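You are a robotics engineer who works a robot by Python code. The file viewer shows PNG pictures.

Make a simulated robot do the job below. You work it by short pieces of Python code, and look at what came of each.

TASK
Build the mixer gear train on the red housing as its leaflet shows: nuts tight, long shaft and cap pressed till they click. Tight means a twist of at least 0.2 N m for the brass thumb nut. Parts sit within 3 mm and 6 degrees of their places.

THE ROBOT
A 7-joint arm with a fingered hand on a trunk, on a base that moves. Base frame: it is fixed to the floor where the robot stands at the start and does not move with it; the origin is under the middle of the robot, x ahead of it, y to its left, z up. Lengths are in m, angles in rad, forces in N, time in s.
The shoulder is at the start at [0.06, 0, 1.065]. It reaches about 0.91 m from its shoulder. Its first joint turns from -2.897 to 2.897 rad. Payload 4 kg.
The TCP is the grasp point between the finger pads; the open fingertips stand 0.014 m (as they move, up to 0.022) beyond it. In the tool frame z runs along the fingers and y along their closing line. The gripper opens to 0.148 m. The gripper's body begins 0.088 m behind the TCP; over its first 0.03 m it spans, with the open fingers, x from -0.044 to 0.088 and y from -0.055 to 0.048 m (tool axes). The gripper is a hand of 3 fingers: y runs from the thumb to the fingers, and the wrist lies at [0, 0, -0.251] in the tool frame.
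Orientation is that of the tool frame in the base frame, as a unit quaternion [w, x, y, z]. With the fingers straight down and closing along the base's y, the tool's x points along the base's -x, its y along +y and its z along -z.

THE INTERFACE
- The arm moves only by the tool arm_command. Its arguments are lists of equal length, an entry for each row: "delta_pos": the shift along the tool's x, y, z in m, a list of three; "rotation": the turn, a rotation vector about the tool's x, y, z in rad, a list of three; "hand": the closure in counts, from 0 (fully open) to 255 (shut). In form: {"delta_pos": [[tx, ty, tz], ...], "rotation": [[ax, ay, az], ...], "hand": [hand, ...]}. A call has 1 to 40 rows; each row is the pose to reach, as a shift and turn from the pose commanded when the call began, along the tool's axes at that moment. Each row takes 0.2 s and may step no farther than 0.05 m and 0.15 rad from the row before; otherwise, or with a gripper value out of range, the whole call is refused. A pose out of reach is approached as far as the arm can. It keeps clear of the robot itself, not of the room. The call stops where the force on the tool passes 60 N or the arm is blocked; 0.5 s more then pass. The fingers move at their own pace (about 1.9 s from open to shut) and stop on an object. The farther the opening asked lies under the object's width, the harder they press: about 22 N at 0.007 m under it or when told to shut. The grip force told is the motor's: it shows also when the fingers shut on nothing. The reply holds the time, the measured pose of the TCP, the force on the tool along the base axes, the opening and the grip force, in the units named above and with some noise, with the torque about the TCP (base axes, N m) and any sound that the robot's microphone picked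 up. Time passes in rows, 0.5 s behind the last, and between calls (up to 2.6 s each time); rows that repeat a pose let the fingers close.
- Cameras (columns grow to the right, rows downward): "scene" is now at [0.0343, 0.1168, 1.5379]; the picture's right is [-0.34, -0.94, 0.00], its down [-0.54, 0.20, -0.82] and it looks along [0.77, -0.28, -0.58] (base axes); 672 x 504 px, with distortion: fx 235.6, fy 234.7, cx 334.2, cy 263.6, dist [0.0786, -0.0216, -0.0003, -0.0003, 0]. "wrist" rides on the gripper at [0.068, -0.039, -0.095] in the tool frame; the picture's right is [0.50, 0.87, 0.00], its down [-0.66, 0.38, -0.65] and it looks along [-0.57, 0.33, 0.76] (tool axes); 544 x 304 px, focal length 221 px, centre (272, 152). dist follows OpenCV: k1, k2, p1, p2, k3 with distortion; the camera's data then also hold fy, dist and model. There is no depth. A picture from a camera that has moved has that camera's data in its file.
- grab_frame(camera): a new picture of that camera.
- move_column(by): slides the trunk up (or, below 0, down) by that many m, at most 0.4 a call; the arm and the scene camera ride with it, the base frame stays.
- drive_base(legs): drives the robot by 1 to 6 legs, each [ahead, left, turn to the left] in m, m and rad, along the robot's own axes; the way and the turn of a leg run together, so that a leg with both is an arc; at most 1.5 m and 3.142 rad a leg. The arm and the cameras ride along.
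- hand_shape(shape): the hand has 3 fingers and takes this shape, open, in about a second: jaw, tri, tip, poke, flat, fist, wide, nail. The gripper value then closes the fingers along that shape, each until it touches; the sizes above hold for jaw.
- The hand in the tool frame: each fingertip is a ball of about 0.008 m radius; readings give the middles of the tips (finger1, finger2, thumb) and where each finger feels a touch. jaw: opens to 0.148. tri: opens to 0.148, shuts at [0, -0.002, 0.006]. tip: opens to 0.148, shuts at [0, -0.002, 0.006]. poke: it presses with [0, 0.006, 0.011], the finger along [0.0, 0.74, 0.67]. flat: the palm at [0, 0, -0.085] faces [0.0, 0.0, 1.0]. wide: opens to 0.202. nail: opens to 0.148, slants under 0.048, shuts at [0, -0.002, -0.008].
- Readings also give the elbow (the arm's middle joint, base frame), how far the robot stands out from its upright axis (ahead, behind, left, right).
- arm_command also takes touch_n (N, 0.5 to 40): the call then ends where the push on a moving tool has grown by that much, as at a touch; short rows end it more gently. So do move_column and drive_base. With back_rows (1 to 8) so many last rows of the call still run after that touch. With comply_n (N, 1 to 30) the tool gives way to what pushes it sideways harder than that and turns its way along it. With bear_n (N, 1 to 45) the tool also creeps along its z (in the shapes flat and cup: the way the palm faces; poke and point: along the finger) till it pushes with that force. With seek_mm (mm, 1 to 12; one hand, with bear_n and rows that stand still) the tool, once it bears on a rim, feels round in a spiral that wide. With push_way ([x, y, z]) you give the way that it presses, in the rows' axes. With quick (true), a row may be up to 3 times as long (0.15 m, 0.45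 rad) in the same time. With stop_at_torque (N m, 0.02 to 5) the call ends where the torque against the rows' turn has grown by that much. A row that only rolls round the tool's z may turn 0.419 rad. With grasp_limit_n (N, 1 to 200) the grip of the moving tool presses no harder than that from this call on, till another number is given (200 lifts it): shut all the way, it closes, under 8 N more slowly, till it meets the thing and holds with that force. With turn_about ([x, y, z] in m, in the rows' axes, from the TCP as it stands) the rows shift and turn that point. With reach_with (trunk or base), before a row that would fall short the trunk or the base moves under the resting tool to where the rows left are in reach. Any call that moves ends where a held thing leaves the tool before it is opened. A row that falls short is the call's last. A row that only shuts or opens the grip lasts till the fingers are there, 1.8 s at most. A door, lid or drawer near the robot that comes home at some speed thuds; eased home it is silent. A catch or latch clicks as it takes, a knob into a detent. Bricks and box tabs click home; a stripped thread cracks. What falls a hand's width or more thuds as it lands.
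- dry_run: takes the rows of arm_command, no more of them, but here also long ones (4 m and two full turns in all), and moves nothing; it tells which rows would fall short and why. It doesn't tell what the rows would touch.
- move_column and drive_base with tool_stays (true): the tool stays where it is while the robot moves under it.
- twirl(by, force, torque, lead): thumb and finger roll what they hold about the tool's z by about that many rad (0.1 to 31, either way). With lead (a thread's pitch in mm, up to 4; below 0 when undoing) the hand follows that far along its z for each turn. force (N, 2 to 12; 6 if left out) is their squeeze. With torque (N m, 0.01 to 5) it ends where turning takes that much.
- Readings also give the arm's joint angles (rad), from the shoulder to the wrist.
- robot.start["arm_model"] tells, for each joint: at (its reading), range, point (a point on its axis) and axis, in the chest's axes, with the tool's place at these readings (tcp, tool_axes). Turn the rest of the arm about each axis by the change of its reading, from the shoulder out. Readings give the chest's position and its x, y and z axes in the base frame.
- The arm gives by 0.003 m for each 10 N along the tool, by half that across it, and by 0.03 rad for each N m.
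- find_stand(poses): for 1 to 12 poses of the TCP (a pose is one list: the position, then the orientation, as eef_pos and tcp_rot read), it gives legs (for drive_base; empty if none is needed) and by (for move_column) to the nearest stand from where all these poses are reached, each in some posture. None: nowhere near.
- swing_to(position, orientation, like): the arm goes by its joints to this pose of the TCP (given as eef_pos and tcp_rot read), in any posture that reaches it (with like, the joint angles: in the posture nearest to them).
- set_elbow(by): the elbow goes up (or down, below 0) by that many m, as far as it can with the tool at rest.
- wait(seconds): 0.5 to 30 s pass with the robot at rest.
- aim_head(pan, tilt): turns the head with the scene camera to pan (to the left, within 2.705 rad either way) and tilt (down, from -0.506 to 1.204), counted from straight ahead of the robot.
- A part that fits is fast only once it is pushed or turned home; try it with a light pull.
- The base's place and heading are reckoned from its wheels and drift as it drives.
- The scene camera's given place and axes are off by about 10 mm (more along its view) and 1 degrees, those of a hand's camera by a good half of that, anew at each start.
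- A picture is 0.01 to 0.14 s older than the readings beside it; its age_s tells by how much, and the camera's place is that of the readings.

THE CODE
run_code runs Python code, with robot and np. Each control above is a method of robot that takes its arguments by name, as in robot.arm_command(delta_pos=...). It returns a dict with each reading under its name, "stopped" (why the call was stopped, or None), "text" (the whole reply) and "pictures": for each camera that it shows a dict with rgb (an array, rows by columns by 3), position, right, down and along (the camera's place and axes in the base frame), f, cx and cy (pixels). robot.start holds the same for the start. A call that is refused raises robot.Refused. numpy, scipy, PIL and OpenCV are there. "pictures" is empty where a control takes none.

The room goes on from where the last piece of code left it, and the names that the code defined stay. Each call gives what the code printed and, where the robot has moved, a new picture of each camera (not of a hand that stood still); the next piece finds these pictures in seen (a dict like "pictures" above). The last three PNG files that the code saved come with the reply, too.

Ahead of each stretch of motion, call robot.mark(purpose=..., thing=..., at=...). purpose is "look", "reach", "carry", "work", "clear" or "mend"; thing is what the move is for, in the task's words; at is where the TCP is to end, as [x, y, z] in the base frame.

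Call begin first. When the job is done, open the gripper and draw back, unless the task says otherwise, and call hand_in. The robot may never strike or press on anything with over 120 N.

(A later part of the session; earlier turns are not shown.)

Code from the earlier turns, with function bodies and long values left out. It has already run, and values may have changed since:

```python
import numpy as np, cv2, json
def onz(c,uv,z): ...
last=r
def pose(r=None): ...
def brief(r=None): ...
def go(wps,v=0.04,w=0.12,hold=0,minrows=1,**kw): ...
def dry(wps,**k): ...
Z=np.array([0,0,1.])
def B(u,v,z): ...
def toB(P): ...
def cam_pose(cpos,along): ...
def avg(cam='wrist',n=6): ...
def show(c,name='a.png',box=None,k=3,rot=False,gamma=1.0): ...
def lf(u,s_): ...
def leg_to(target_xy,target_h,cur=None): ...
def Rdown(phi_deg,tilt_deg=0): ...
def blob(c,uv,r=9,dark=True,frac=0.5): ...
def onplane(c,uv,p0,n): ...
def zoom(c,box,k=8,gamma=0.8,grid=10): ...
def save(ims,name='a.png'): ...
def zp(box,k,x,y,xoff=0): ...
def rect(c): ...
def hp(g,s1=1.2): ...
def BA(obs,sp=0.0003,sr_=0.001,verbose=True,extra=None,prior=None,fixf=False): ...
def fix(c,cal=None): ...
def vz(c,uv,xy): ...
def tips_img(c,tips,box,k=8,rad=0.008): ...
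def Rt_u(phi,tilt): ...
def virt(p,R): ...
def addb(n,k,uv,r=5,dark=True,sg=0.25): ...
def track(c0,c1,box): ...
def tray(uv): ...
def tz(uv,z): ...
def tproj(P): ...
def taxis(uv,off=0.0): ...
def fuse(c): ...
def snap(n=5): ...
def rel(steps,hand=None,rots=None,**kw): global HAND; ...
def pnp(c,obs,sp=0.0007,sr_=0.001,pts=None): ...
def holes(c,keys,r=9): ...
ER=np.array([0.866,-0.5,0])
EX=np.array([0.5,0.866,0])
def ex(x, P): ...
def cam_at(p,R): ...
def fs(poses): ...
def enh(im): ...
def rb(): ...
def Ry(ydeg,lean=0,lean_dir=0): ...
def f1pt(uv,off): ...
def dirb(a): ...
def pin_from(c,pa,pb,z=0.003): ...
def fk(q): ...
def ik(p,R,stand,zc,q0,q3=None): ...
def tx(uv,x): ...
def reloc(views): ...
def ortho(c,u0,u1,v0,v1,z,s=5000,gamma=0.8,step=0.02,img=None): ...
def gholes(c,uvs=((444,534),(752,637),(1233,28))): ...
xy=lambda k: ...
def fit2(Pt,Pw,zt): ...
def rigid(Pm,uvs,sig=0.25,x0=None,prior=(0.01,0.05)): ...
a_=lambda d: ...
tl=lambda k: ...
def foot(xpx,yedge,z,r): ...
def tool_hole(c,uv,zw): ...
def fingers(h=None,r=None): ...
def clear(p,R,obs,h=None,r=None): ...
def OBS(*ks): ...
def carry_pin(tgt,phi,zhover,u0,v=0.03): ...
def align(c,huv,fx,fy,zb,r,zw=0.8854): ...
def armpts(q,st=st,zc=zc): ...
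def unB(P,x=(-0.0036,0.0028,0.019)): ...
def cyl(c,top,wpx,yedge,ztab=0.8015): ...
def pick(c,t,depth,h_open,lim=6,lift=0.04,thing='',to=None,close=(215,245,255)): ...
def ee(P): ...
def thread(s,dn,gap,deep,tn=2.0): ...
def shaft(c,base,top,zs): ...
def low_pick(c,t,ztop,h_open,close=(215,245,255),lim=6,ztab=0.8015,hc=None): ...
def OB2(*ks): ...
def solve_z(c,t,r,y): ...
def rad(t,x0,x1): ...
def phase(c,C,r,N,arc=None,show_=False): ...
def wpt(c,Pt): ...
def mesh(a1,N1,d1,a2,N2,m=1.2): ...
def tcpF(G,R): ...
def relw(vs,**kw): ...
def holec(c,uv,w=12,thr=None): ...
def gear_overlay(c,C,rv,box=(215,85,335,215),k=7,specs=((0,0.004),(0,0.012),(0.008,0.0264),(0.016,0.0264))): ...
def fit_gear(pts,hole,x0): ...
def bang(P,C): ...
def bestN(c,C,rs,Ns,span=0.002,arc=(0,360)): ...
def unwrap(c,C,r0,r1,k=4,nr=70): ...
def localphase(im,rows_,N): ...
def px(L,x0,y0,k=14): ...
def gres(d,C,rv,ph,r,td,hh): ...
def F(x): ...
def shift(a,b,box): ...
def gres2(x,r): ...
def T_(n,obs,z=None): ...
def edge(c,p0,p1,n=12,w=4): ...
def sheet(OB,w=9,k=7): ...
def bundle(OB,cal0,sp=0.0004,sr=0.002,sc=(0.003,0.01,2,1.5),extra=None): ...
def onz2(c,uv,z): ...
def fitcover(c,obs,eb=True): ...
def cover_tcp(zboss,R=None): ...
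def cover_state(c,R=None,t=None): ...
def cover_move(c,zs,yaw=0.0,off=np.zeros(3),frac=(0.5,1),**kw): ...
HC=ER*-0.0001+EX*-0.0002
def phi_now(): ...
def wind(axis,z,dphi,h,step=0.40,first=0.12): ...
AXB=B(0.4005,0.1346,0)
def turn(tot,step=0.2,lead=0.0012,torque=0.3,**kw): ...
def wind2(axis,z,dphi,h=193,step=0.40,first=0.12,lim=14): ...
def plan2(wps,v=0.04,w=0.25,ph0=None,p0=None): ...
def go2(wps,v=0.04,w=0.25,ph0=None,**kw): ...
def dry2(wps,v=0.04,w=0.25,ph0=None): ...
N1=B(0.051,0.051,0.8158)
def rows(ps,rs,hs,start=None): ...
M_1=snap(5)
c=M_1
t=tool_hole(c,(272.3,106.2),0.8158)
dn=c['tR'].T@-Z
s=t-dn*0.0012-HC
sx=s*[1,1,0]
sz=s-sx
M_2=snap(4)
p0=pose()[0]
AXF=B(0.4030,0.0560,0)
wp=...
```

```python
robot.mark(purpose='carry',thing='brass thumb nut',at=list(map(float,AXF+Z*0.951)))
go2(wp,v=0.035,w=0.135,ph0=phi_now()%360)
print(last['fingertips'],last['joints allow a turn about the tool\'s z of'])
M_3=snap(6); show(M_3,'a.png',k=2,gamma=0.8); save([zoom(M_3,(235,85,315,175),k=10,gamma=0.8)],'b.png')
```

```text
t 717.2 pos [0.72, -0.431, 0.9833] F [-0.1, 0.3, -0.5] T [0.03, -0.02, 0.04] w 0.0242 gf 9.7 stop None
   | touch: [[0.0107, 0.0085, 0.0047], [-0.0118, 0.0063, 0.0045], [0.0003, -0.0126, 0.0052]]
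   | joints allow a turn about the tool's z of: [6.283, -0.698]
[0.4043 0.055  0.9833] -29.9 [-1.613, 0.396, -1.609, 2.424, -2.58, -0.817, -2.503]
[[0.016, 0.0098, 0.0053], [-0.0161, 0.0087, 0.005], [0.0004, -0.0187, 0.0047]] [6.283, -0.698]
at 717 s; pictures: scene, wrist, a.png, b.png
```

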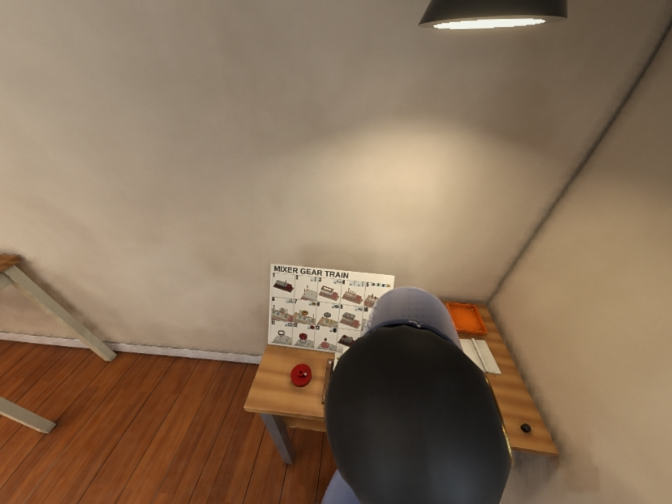

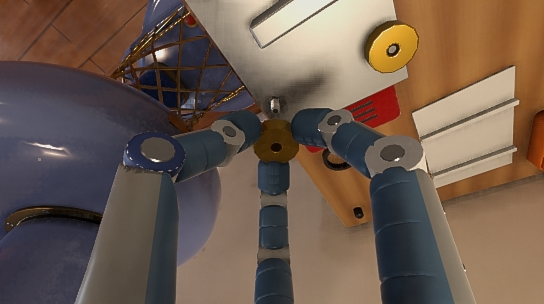

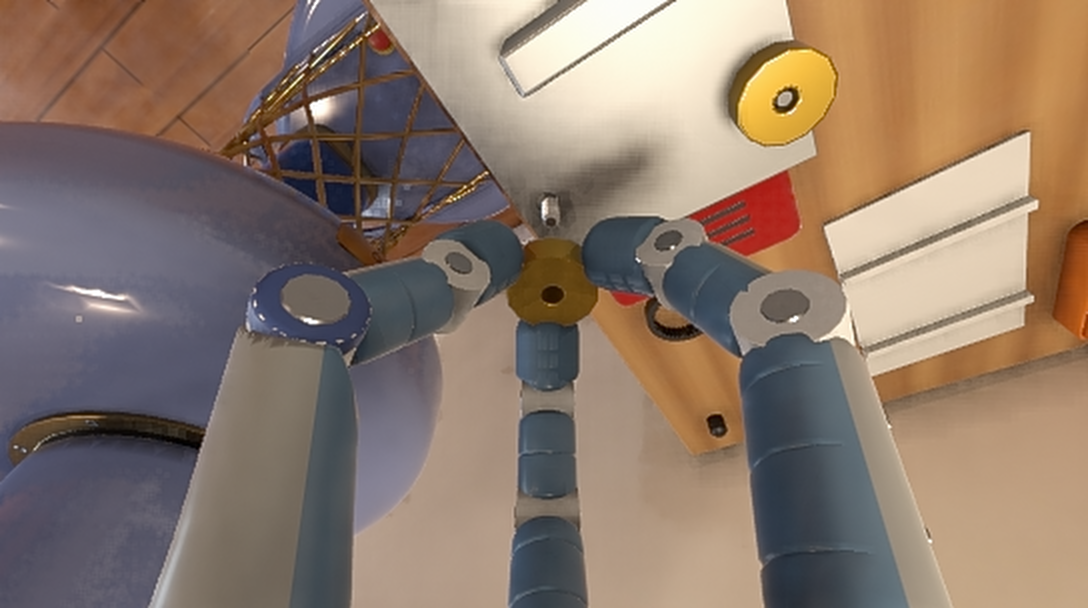

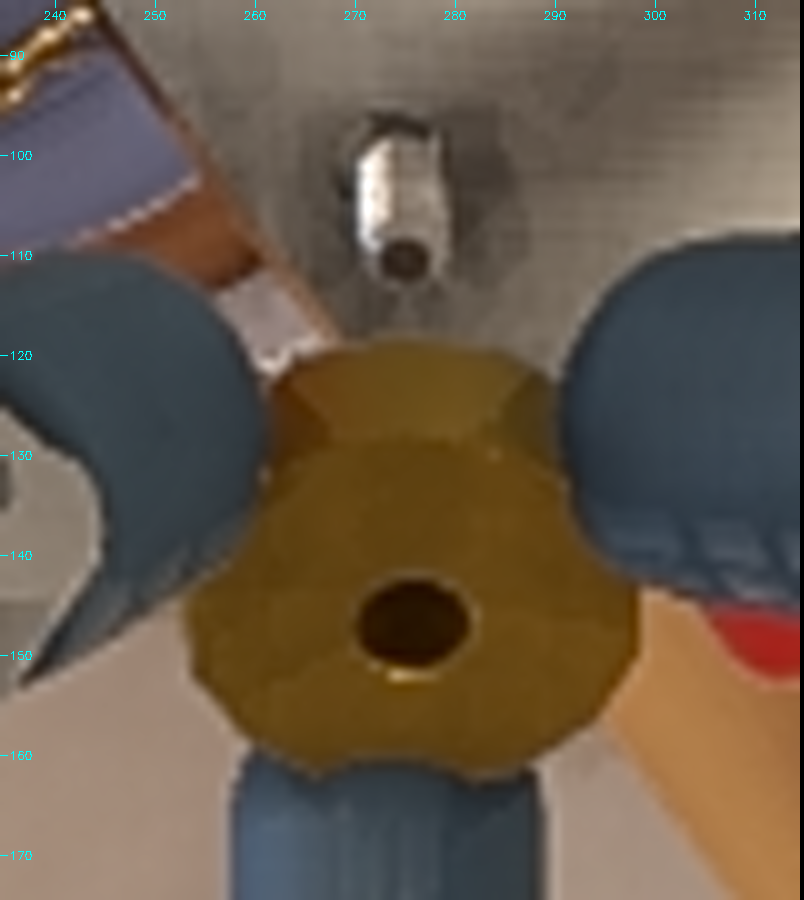

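```python
c=M_3; dn=c['tR'].T@-Z
zt=tool_hole(M_2,(275.5,146.2),0.8158)[2]; g=tz((275.7,146.6),zt); print('nut',ee(g),'tips',ee(np.mean(last['fingertips'],0)))
t=tool_hole(c,(274.8,110.4),0.9453); print('stud',ee(t),toB(wpt(c,t)),'back nut',toB(onz(fix(c),(393,49.2),0.947)))
G=ER*0.0001+EX*0.0006+np.array([0,0,0.0167])
gap=t[2]-G[2]; s=(t-dn*gap-G)*[1,1,0]; print(ee(s),gap)
thread(s,dn,gap,0.013,tn=2.5)
M_4=snap(4); print(ee((wpt(M_3,t)-M_4['tp'])@M_4['tR']),last['fingertips'])
save([zoom(M_4,(225,85,325,185),k=9,gamma=0.8)],'b.png')
```

```text
nut ER -0.76 EX 0.70 z 2.27 tips ER 0.12 EX -0.01 z 5.00
stud ER 1.63 EX 0.41 z 38.99 [0.4025 0.0568 0.9453] back nut [0.3996 0.1353 0.947 ]
ER 1.58 EX -0.20 z 0.00 0.022287850735254557
t 720.2 pos [0.7181, -0.4297, 0.9524] F [-1.0, 0.0, -0.1] T [0.0, 0.0, -0.02] w 0.0242 gf 8.8 stop stopped in row 11: the force on the tool changed by as much as was asked; the commanded pose now lies on the row's line, as far along as the tool got
   | touch: [[0.0111, 0.0078, 0.0052], [-0.0124, 0.0063, 0.0051], [-0.0011, -0.0116, 0.0054]]
   | joints allow a turn about the tool's z of: [6.283, -0.698]
   | stopped in row 11: the force on the tool changed by as much as was asked; the commanded pose now lies on the row's line, as far along as the tool got
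went 0.030899999999999928 past gap 0.008612149264745371 [0.402  0.0554 0.9524]
ER 0.26 EX 0.82 z 7.23 [[0.0161, 0.0086, 0.0052], [-0.0161, 0.0087, 0.005], [0.0004, -0.0187, 0.0047]]
at 720 s; pictures: scene, wrist, b.png
```

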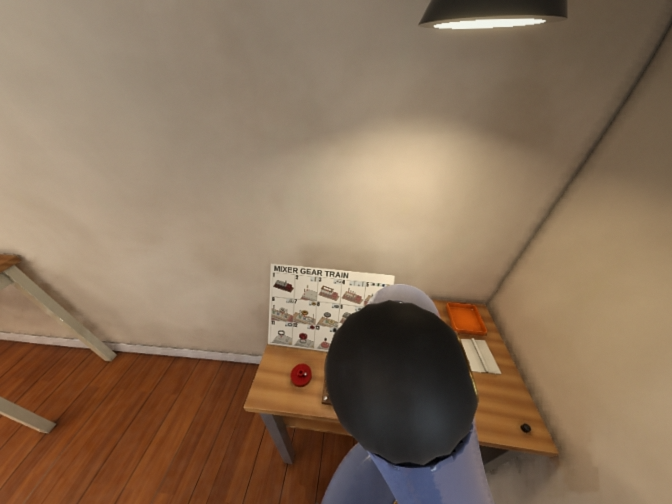

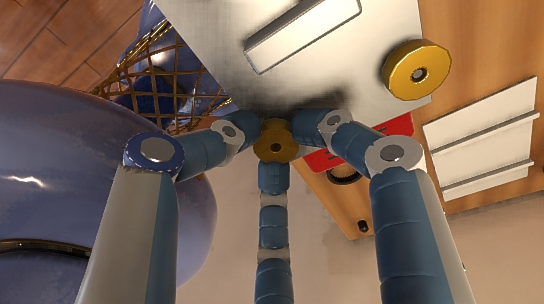

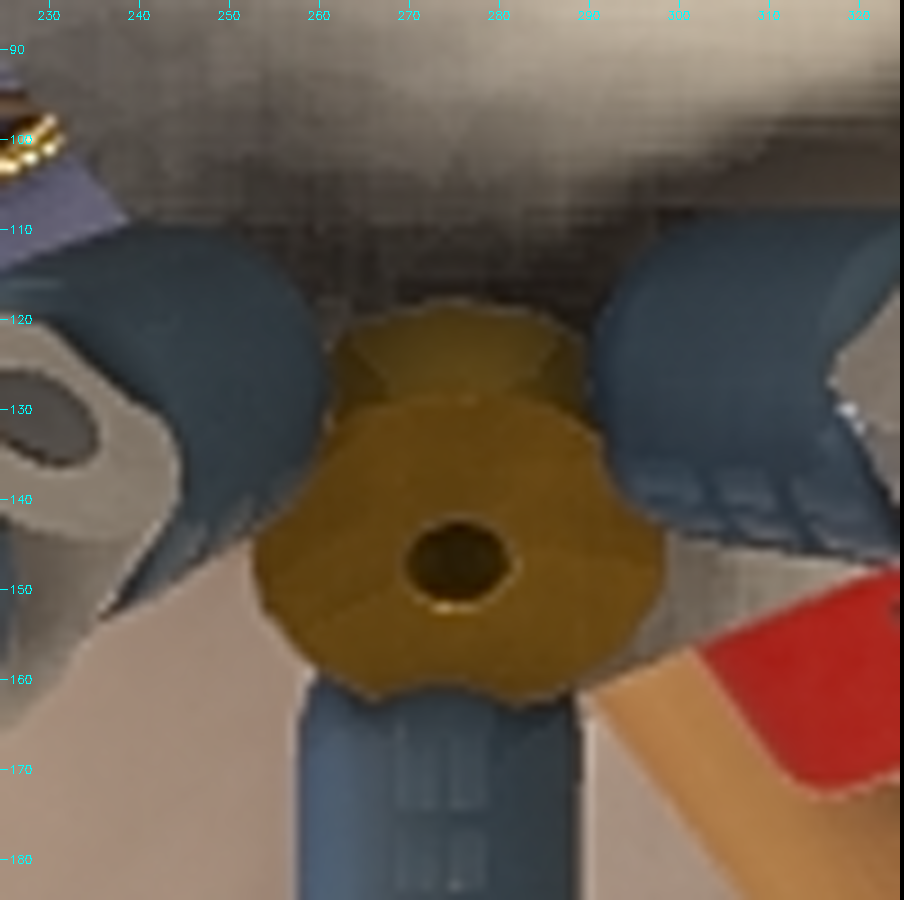

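```python
AXF=B(0.4026,0.0561,0)
robot.mark(purpose='work',thing='brass thumb nut',at=list(map(float,AXF+Z*0.948)))
ALW='joints allow a turn about the tool\'s z of'
r=turn(min(6.0,last[ALW][0]-0.15),step=0.28,lead=0.0014,torque=0.24,grasp_limit_n=12)
M_5=snap(3); print(holec(M_5,(275,147),w=9))
save([zoom(M_5,(205,85,345,205),k=7,gamma=0.8)],'b.png')
```

```text
t 725.2 pos [0.7172, -0.4292, 0.9516] F [-2.0, 1.8, 1.1] T [-0.02, 0.03, 0.05] w 0.0243 gf 12.0 stop None
   | touch: [[0.0106, 0.0077, 0.0043], [-0.0128, 0.0061, 0.0045], [-0.0017, -0.0121, 0.0051]]
   | joints allow a turn about the tool's z of: [0.175, -6.283]
turned 343.68427292697015 z 0.9516 [[0.0161, 0.0086, 0.0052], [-0.0161, 0.0087, 0.005], [0.0001, -0.0166, 0.0056]]
[275.12 147.39  11.     8.5 ]
at 725 s; pictures: scene, wrist, b.png
```

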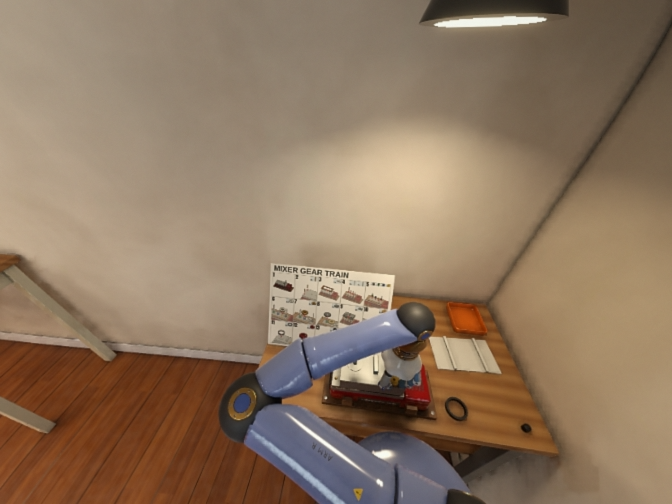

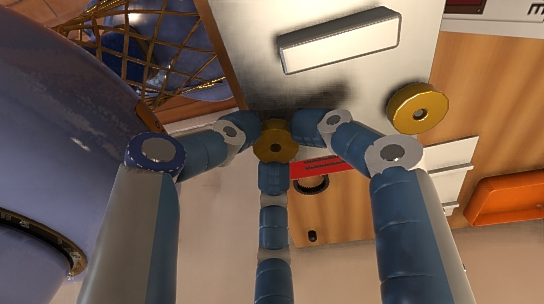

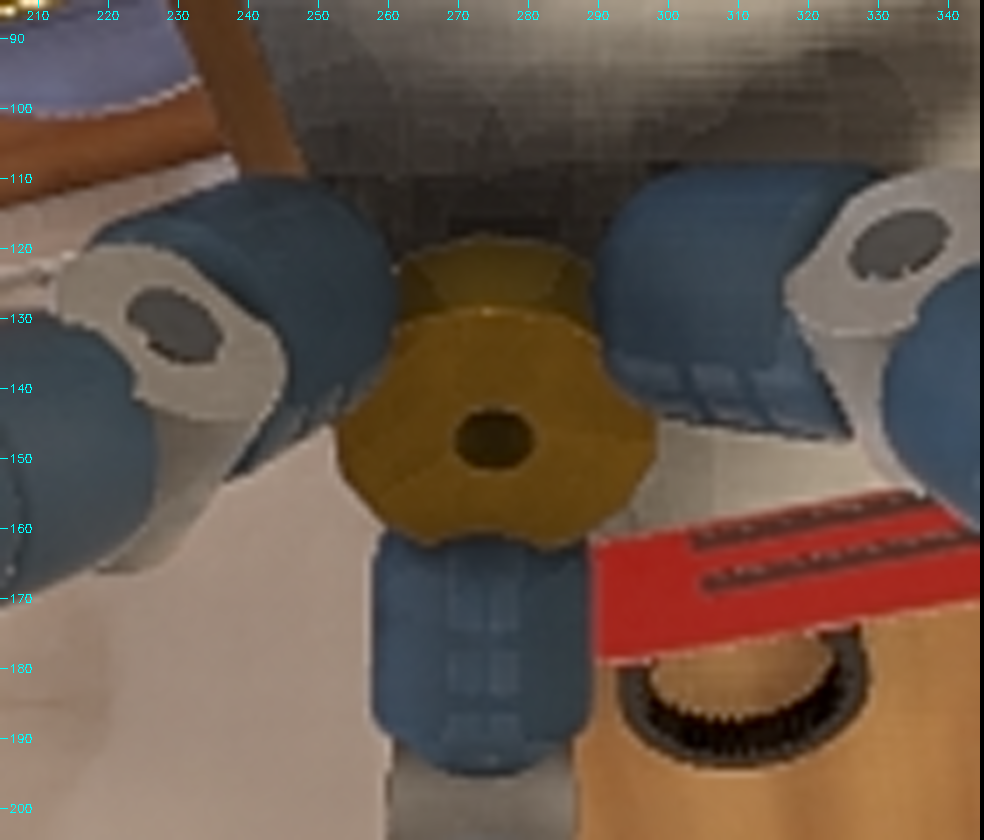

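```python
AXF=B(0.4016,0.0558,0)
for z in (0.9497,0.9490):
    wind2(AXF,z,342,lim=14)
    print(toB(pose()[0]),phi_now(),last[ALW])
    r=turn(min(5.97,last[ALW][0]-0.12),step=0.28,lead=0.001,torque=0.24)
    if r['stopped']: break
M_6=snap(3); print(holec(M_6,(275,147),w=9))
save([zoom(M_6,(205,85,345,205),k=7,gamma=0.8)],'b.png')
```

```text
t 731.2 pos [0.7197, -0.4294, 0.9495] F [0.8, 0.1, 0.0] T [0.03, -0.01, -0.01] w 0.0254 gf 9.4 stop None
   | mean force: [1.2, 0.04, -0.08]
   | touch: [[0.011, 0.006, 0.0056], [-0.0117, 0.0061, 0.0055], [-0.0004, -0.0128, 0.0058]]
   | joints allow a turn about the tool's z of: [6.109, -0.698]
[0.4033 0.0564 0.9495] -31.69904700186028 [6.109, -0.698]
t 736.2 pos [0.7206, -0.429, 0.9476] F [4.4, -0.2, 0.8] T [0.03, 0.02, 0.01] w 0.0241 gf 13.6 stop None
   | touch: [[0.0113, 0.005, 0.0041], [-0.0113, 0.0054, 0.0042], [0.0006, -0.0141, 0.0046]]
   | joints allow a turn about the tool's z of: [0.175, -6.283]
turned 342.1292435917425 z 0.9476 [[0.0131, 0.0078, 0.0044], [-0.0145, 0.0077, 0.0043], [-0.0002, -0.0182, 0.0038]]
t 743.1 pos [0.7161, -0.4293, 0.9503] F [1.1, -0.3, -0.5] T [-0.03, 0.01, 0.03] w 0.0242 gf 9.7 stop None
   | mean force: [1.0, -0.22, 0.15]
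   | touch: [[0.012, 0.0072, 0.0052], [-0.0115, 0.0069, 0.0048], [-0.0007, -0.0111, 0.0051]]
   | joints allow a turn about the tool's z of: [6.109, -0.698]
[0.4    0.0549 0.9503] -31.943618324897145 [6.109, -0.698]
t 748.2 pos [0.7181, -0.4295, 0.9484] F [1.7, 1.4, 0.6] T [0.01, -0.05, 0.05] w 0.0252 gf 9.4 stop None
   | touch: [[0.0111, 0.0064, 0.0041], [-0.0117, 0.0084, 0.005], [0.0001, -0.011, 0.0045]]
   | joints allow a turn about the tool's z of: [0.175, -6.283]
turned 341.97946531233805 z 0.9484 [[0.016, 0.0079, 0.0042], [-0.0159, 0.0112, 0.004], [-0.0001, -0.0154, 0.0038]]
[277.07 150.57  10.75   8.12]
at 748 s; pictures: scene, wrist, b.png
```

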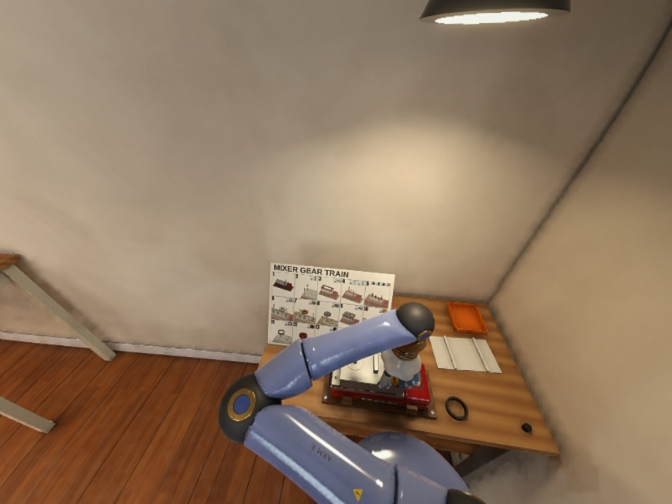

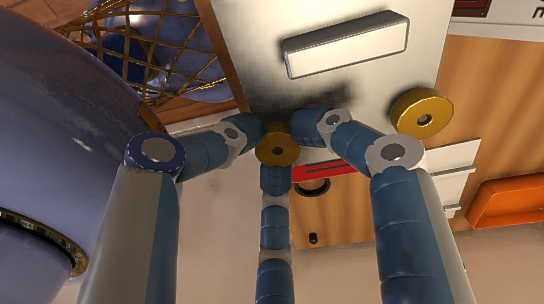

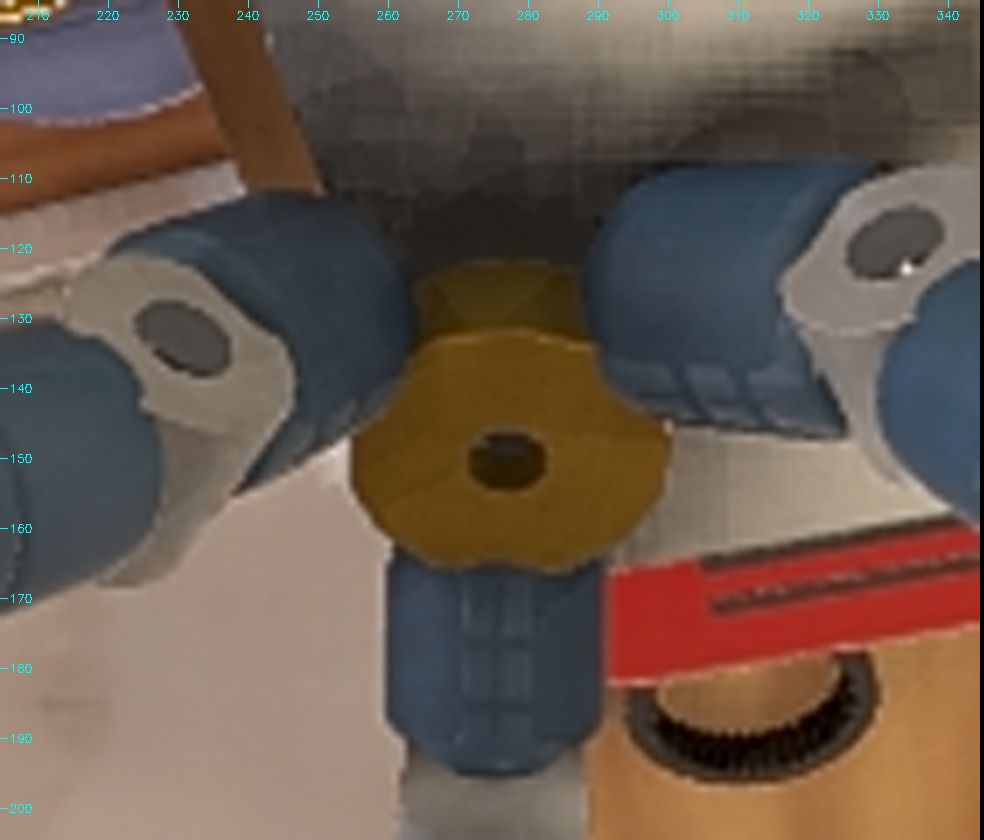

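```python
AXF=B(0.4026,0.0562,0)
wind2(AXF,0.9480,342,lim=22)
print(toB(pose()[0]),phi_now(),last[ALW],last['fingertips'])
def turn2(tot,step=0.16,lead=0.001,torque=0.3,**kw):
    n=int(np.ceil((tot-0.08)/step)); a=np.r_[0.08,0.08+(tot-0.08)*np.arange(1,n+1)/n]; ph=phi_now()
    cen=np.mean(last['fingertips'],0)*[1,1,0]; f=pose()[1].T@np.array(last['mean force'] if 'mean force' in last else last['ft_force'])*[1,1,0]
    s=np.clip(cen+f*0.0003,-0.002,0.002); print('recentre',s)
    r=rel([s+[0,0,x/2/np.pi*lead] for x in a],rots=[[0,0,x] for x in a],stop_at_torque=torque,**kw)
    print('turned',(ph-phi_now())%360,'z',pose()[0][2],last['fingertips']); return r
r=turn2(min(5.97,last[ALW][0]-0.12),step=0.16,lead=0.0008,torque=0.3)
M_7=snap(3); print(holec(M_7,(275,147),w=9))
save([zoom(M_7,(205,85,345,205),k=7,gamma=0.8)],'b.png')
```

```text
t 754.2 pos [0.7169, -0.4298, 0.9475] F [2.2, 0.8, -0.4] T [0.03, -0.02, -0.05] w 0.026 gf 21.0 stop None
   | mean force: [1.68, 0.58, 0.1]
   | touch: [[0.0137, 0.0058, 0.0049], [-0.0118, 0.0071, 0.0046], [-0.0001, -0.0109, 0.0045]]
   | joints allow a turn about the tool's z of: [6.109, -0.698]
[0.4009 0.0548 0.9475] -31.944445265632535 [6.109, -0.698] [[0.0161, 0.0106, 0.0045], [-0.0173, 0.0095, 0.0045], [-0.0001, -0.0154, 0.0038]]
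recentre [-0.0003  0.002   0.    ]
t 762.2 pos [0.7174, -0.4306, 0.9461] F [-0.6, -3.2, 0.2] T [-0.01, 0.02, 0.04] w 0.0236 gf 21.7 stop None
   | touch: [[0.0135, 0.0053, 0.0032], [-0.0102, 0.0072, 0.0039], [0.0007, -0.0121, 0.004]]
   | joints allow a turn about the tool's z of: [0.175, -6.283]
turned 342.39108406236096 z 0.9461 [[0.0143, 0.0065, 0.0039], [-0.0134, 0.008, 0.004], [0.0008, -0.0154, 0.0038]]
[277.19 148.03  12.25   9.  ]
at 762 s; pictures: scene, wrist, b.png
```

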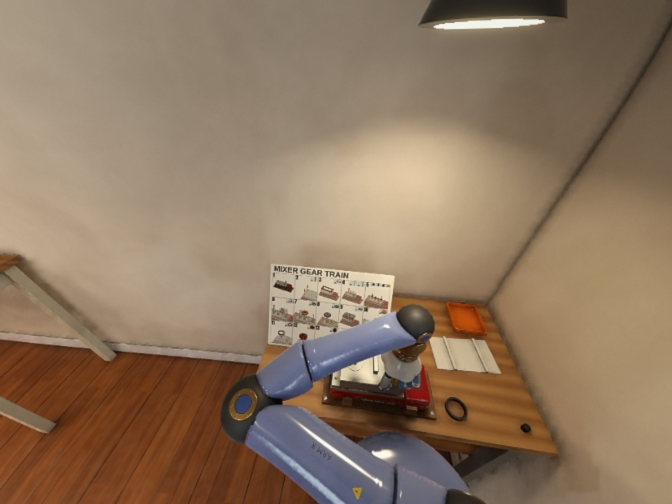

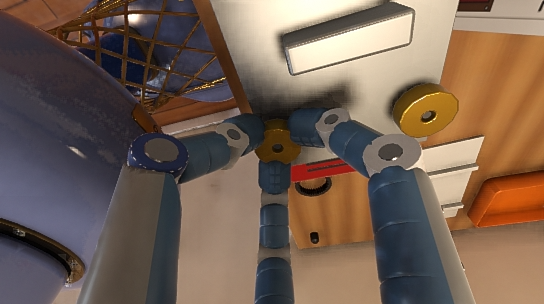

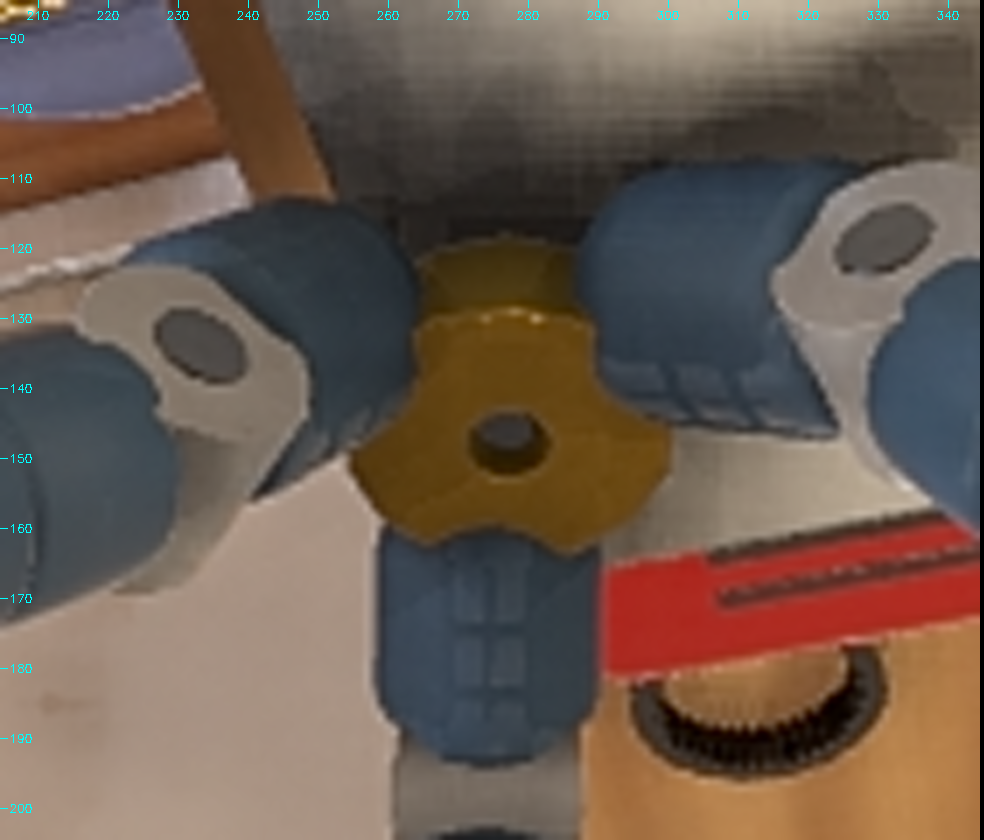

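```python
AXF=B(0.4022,0.0556,0)
wind2(AXF,0.9480,270,lim=22)
print(toB(pose()[0]),phi_now(),last[ALW],last['fingertips'])
r=turn2(min(4.7,last[ALW][0]-0.12),step=0.13,lead=0.0008,torque=0.3)
M_8=snap(3); print(holec(M_8,(275,147),w=9))
save([zoom(M_8,(205,85,345,205),k=7,gamma=0.8)],'b.png')
```

```text
t 768.2 pos [0.7195, -0.4292, 0.9491] F [-2.5, -1.3, 0.5] T [-0.02, 0.03, 0.04] w 0.0272 gf 21.9 stop None
   | mean force: [-2.0, -0.7, 0.14]
   | touch: [[0.0099, 0.0059, 0.0039], [-0.0123, 0.0083, 0.0048], [-0.0003, -0.013, 0.0042]]
   | joints allow a turn about the tool's z of: [4.887, -2.094]
[0.403  0.0565 0.9491] -103.83316613069707 [4.887, -2.094] [[0.0154, 0.0089, 0.0044], [-0.0157, 0.0084, 0.0036], [-0.0005, -0.0178, 0.0041]]
recentre [-0.0009 -0.0002  0.    ]
t 776.0 pos [0.718, -0.4272, 0.9485] F [-4.7, 0.9, 0.0] T [0.0, 0.0, 0.38] w 0.0258 gf 22.1 stop stopped in row 33: the torque grew by the amount asked; the commanded pose is now the measured one
   | touch: [[0.0092, 0.0054, 0.0038], [-0.0122, 0.0067, 0.0034], [-0.0009, -0.0129, 0.0032]]
   | joints allow a turn about the tool's z of: [0.873, -6.109]
   | stopped in row 33: the torque grew by the amount asked; the commanded pose is now the measured one
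turned 235.6697781855004 z 0.9485 [[0.0141, 0.0061, 0.0027], [-0.016, 0.0094, 0.0041], [0.0004, -0.0178, 0.0044]]
[271.78 149.09  12.25   9.12]
at 776 s; pictures: scene, wrist, b.png
```

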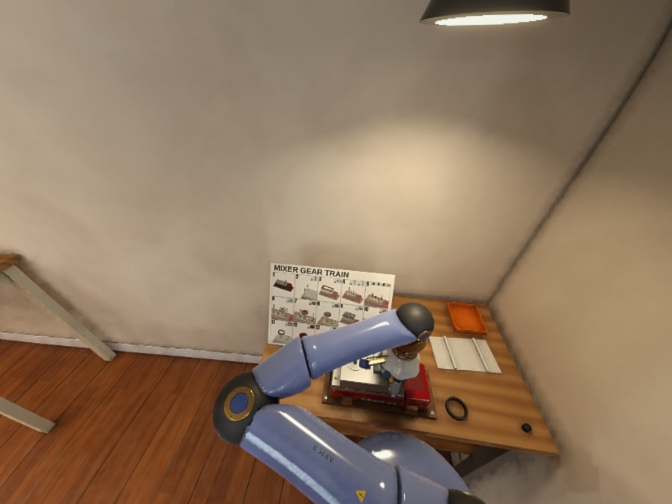

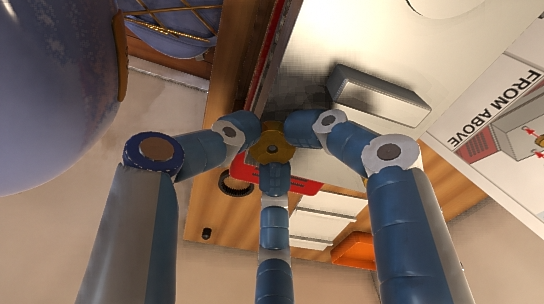

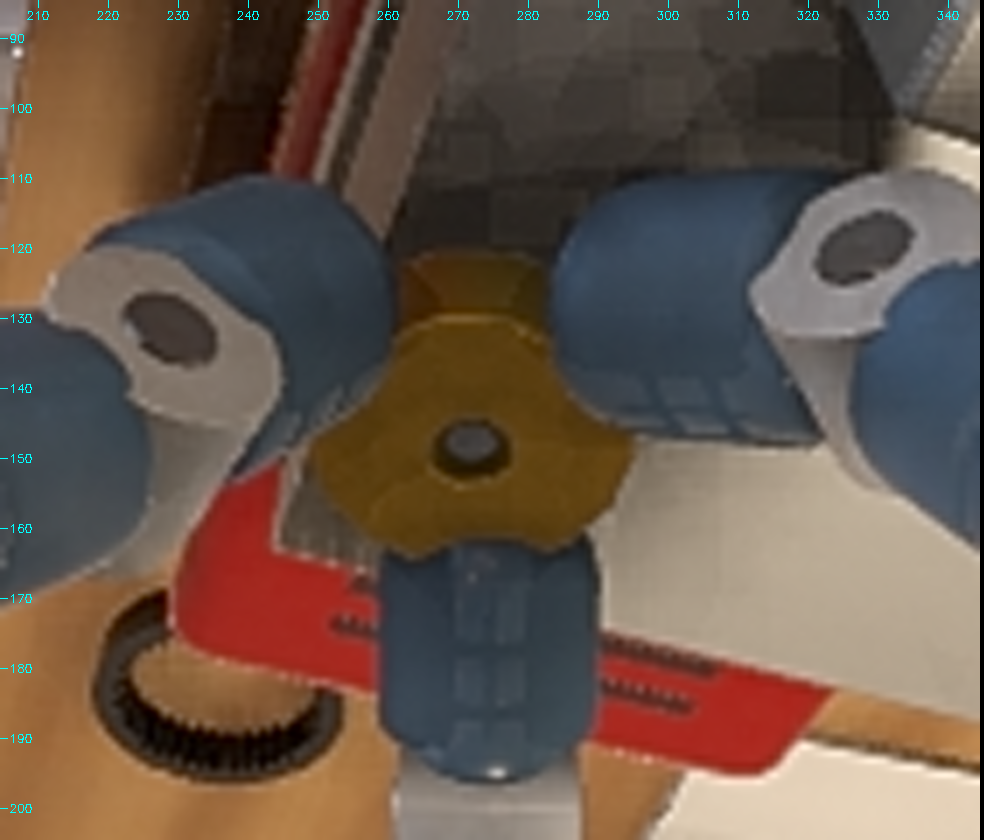

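```python
robot.mark(purpose='clear',thing='brass thumb nut',at=list(map(float,pose()[0]+Z*0.025)))
rel([[0,0,0]],hand=[192])
p0=pose()[0]; ph=phi_now()
robot.mark(purpose='reach',thing='brass thumb nut',at=list(map(float,AXB+Z*0.948)))
go2([(p0+Z*0.022,ph+14,190),((AXF+AXB)/2+Z*0.978,ph+45,188),(AXB+Z*0.972,ph+75,188)],v=0.025,w=0.135,ph0=ph)
M_9=snap(4); hh=holec(M_9,(274,121),w=8); save([zoom(M_9,(225,80,325,165),k=9,gamma=0.8)],'b.png'); print(hh,last['fingertips'])
```

```text
t 778.0 pos [0.7185, -0.4272, 0.9483] F [0.5, -1.1, 0.5] T [-0.03, 0.0, 0.01] w 0.0361 gf 0.1 stop None
   | mean force: [-1.51, 0.01, 0.49]
   | joints allow a turn about the tool's z of: [0.873, -6.109]
t 781.0 pos [0.7505, -0.359, 0.9712] F [0.4, -0.2, 0.9] T [0.0, 0.02, 0.0] w 0.0381 gf 0.1 stop None
   | joints allow a turn about the tool's z of: [1.92, -4.887]
[0.4011 0.1332 0.9712] 94.9 [-1.255, 1.227, -1.709, 2.178, -1.929, -1.485, 1.073]
[273.88 122.88  14.88  12.25] [[0.0245, 0.0144, 0.0062], [-0.0227, 0.013, 0.0067], [-0.0004, -0.027, 0.0059]]
at 781 s; pictures: scene, wrist, b.png
```

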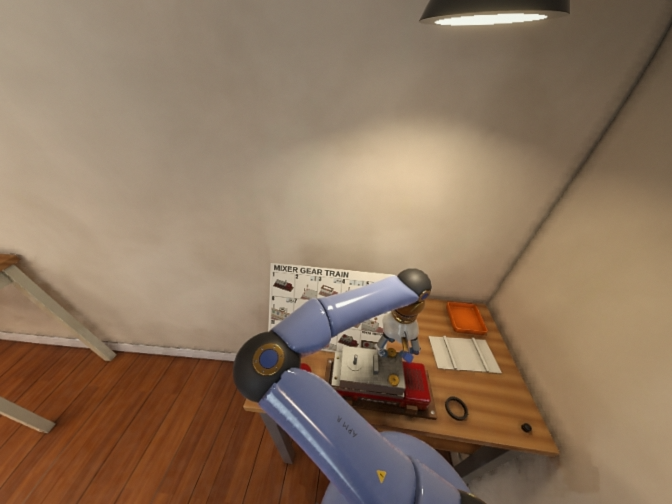

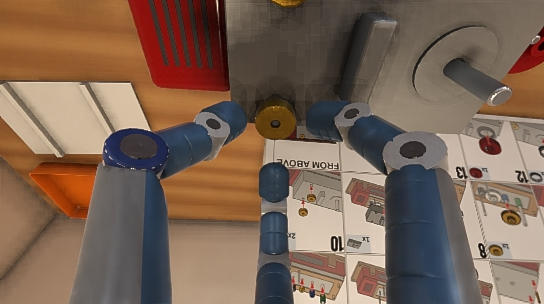

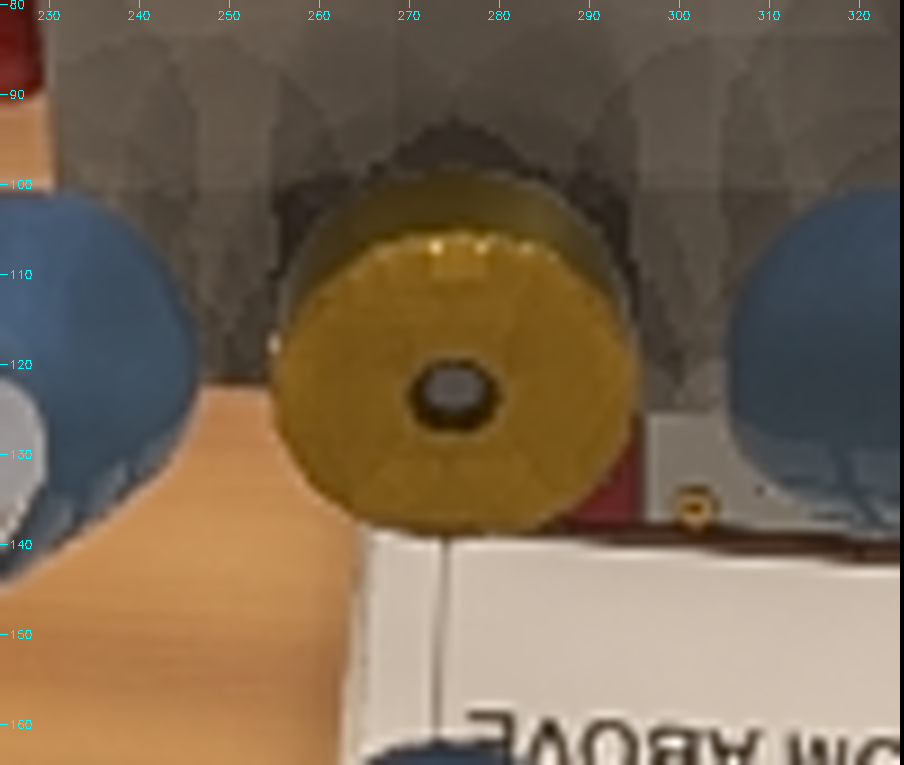

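```python
c=M_9; t=tool_hole(c,(274.9,123.4),0.9468); print(ee(t),toB(wpt(c,t)))
dn=c['tR'].T@-Z; s=t-dn*0.0008-HC; sx=s*[1,1,0]; sz=s-sx
rel([sx*0.6+sz*0.3,sx+sz*0.7,sx+sz*0.92,s,s,s,s,s],hand=[190,190,192,192,215,245,255,255],grasp_limit_n=22)
print(toB(pose()[0]),last['fingertips'])
robot.mark(purpose='work',thing='brass thumb nut',at=list(map(float,pose()[0])))
r=turn2(1.7,step=0.1,lead=0.0,torque=0.3)
M_10=snap(3); save([zoom(M_10,(205,85,345,205),k=7,gamma=0.8)],'b.png')
```

```text
ER 0.20 EX 0.40 z 24.89 [0.4011 0.1337 0.9468]
t 783.4 pos [0.7508, -0.3591, 0.9472] F [1.8, 0.7, 0.1] T [0.03, -0.04, -0.04] w 0.025 gf 15.5 stop None
   | mean force: [1.11, 0.41, 0.01]
   | touch: [[0.0109, 0.0062, 0.0042], [-0.0129, 0.0084, 0.0056], [0.0015, -0.0117, 0.0054]]
   | joints allow a turn about the tool's z of: [1.92, -4.887]
[0.4014 0.1332 0.9472] [[0.0148, 0.0087, 0.0042], [-0.0172, 0.0092, 0.005], [-0.0001, -0.0167, 0.0055]]
recentre [-0.0012  0.0003  0.    ]
t 786.4 pos [0.7473, -0.3582, 0.9474] F [-3.6, -1.1, -0.2] T [-0.01, -0.03, 0.33] w 0.025 gf 22.2 stop stopped in row 9: the torque grew by the amount asked; the commanded pose is now the measured one
   | touch: [[0.0089, 0.0057, 0.0028], [-0.0152, 0.0042, 0.0056], [-0.0011, -0.012, 0.0039]]
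   | joints allow a turn about the tool's z of: [1.222, -5.585]
   | stopped in row 9: the torque grew by the amount asked; the commanded pose is now the measured one
turned 44.24162348457801 z 0.9474 [[0.0144, 0.0068, 0.0023], [-0.019, 0.0076, 0.0049], [0.0004, -0.0164, 0.0042]]
at 786 s; pictures: scene, wrist, b.png
```

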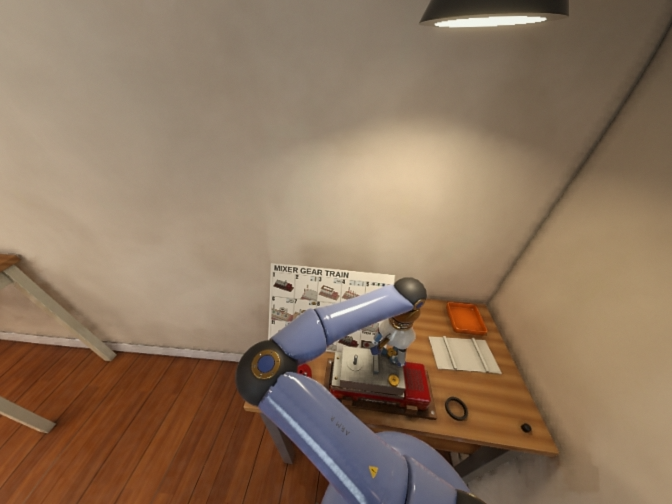

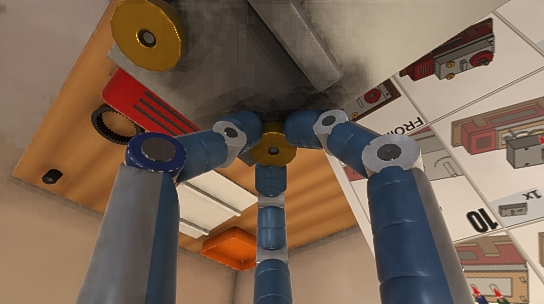

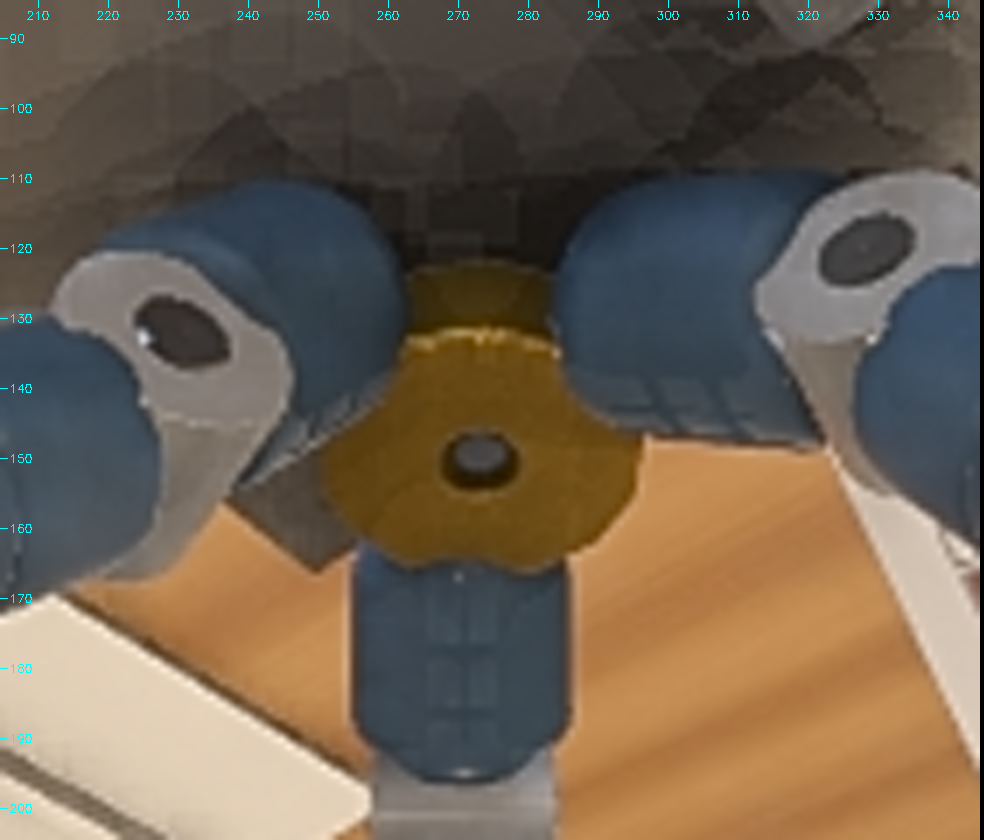

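```python
robot.mark(purpose='clear',thing='brass thumb nut',at=list(map(float,pose()[0]+Z*0.025)))
rel([[0,0,0]],hand=[190])
p0=pose()[0]; ph=phi_now(); RG=B(0.605,0.072,0.8128)
robot.mark(purpose='reach',thing='ring gear',at=list(map(float,RG)))
go2([(p0+Z*0.024,ph+1,188),(B(0.48,0.115,0.972),ph+4,165),(B(0.585,0.078,0.925),59,138),(RG*[1,1,0]+Z*0.86,60,134)],v=0.035,w=0.135,ph0=ph)
R_1=snap(5); show(R_1,'a.png',k=2,gamma=0.8); save([zoom(R_1,(220,50,330,150),k=9,gamma=0.5)],'b.png'); print(last['fingertips'])
```

```text
t 788.7 pos [0.7466, -0.3576, 0.9462] F [-0.6, 0.8, 0.2] T [-0.02, 0.0, 0.01] w 0.0377 gf 0.1 stop None
   | mean force: [-0.13, -0.32, 0.49]
   | joints allow a turn about the tool's z of: [1.222, -5.585]
t 791.6 pos [0.9074, -0.5061, 0.8605] F [0.4, -0.3, -0.2] T [-0.02, 0.04, 0.02] w 0.0699 gf 0.1 stop None
   | joints allow a turn about the tool's z of: [1.92, -4.887]
[0.6058 0.0672 0.8605] 59.0 [-0.607, 1.299, -1.403, 2.33, -1.66, -1.264, 0.949]
[[0.0368, 0.0214, 0.0056], [-0.0371, 0.0202, 0.006], [-0.0008, -0.0426, 0.006]]
at 792 s; pictures: scene, wrist, a.png, b.png
```

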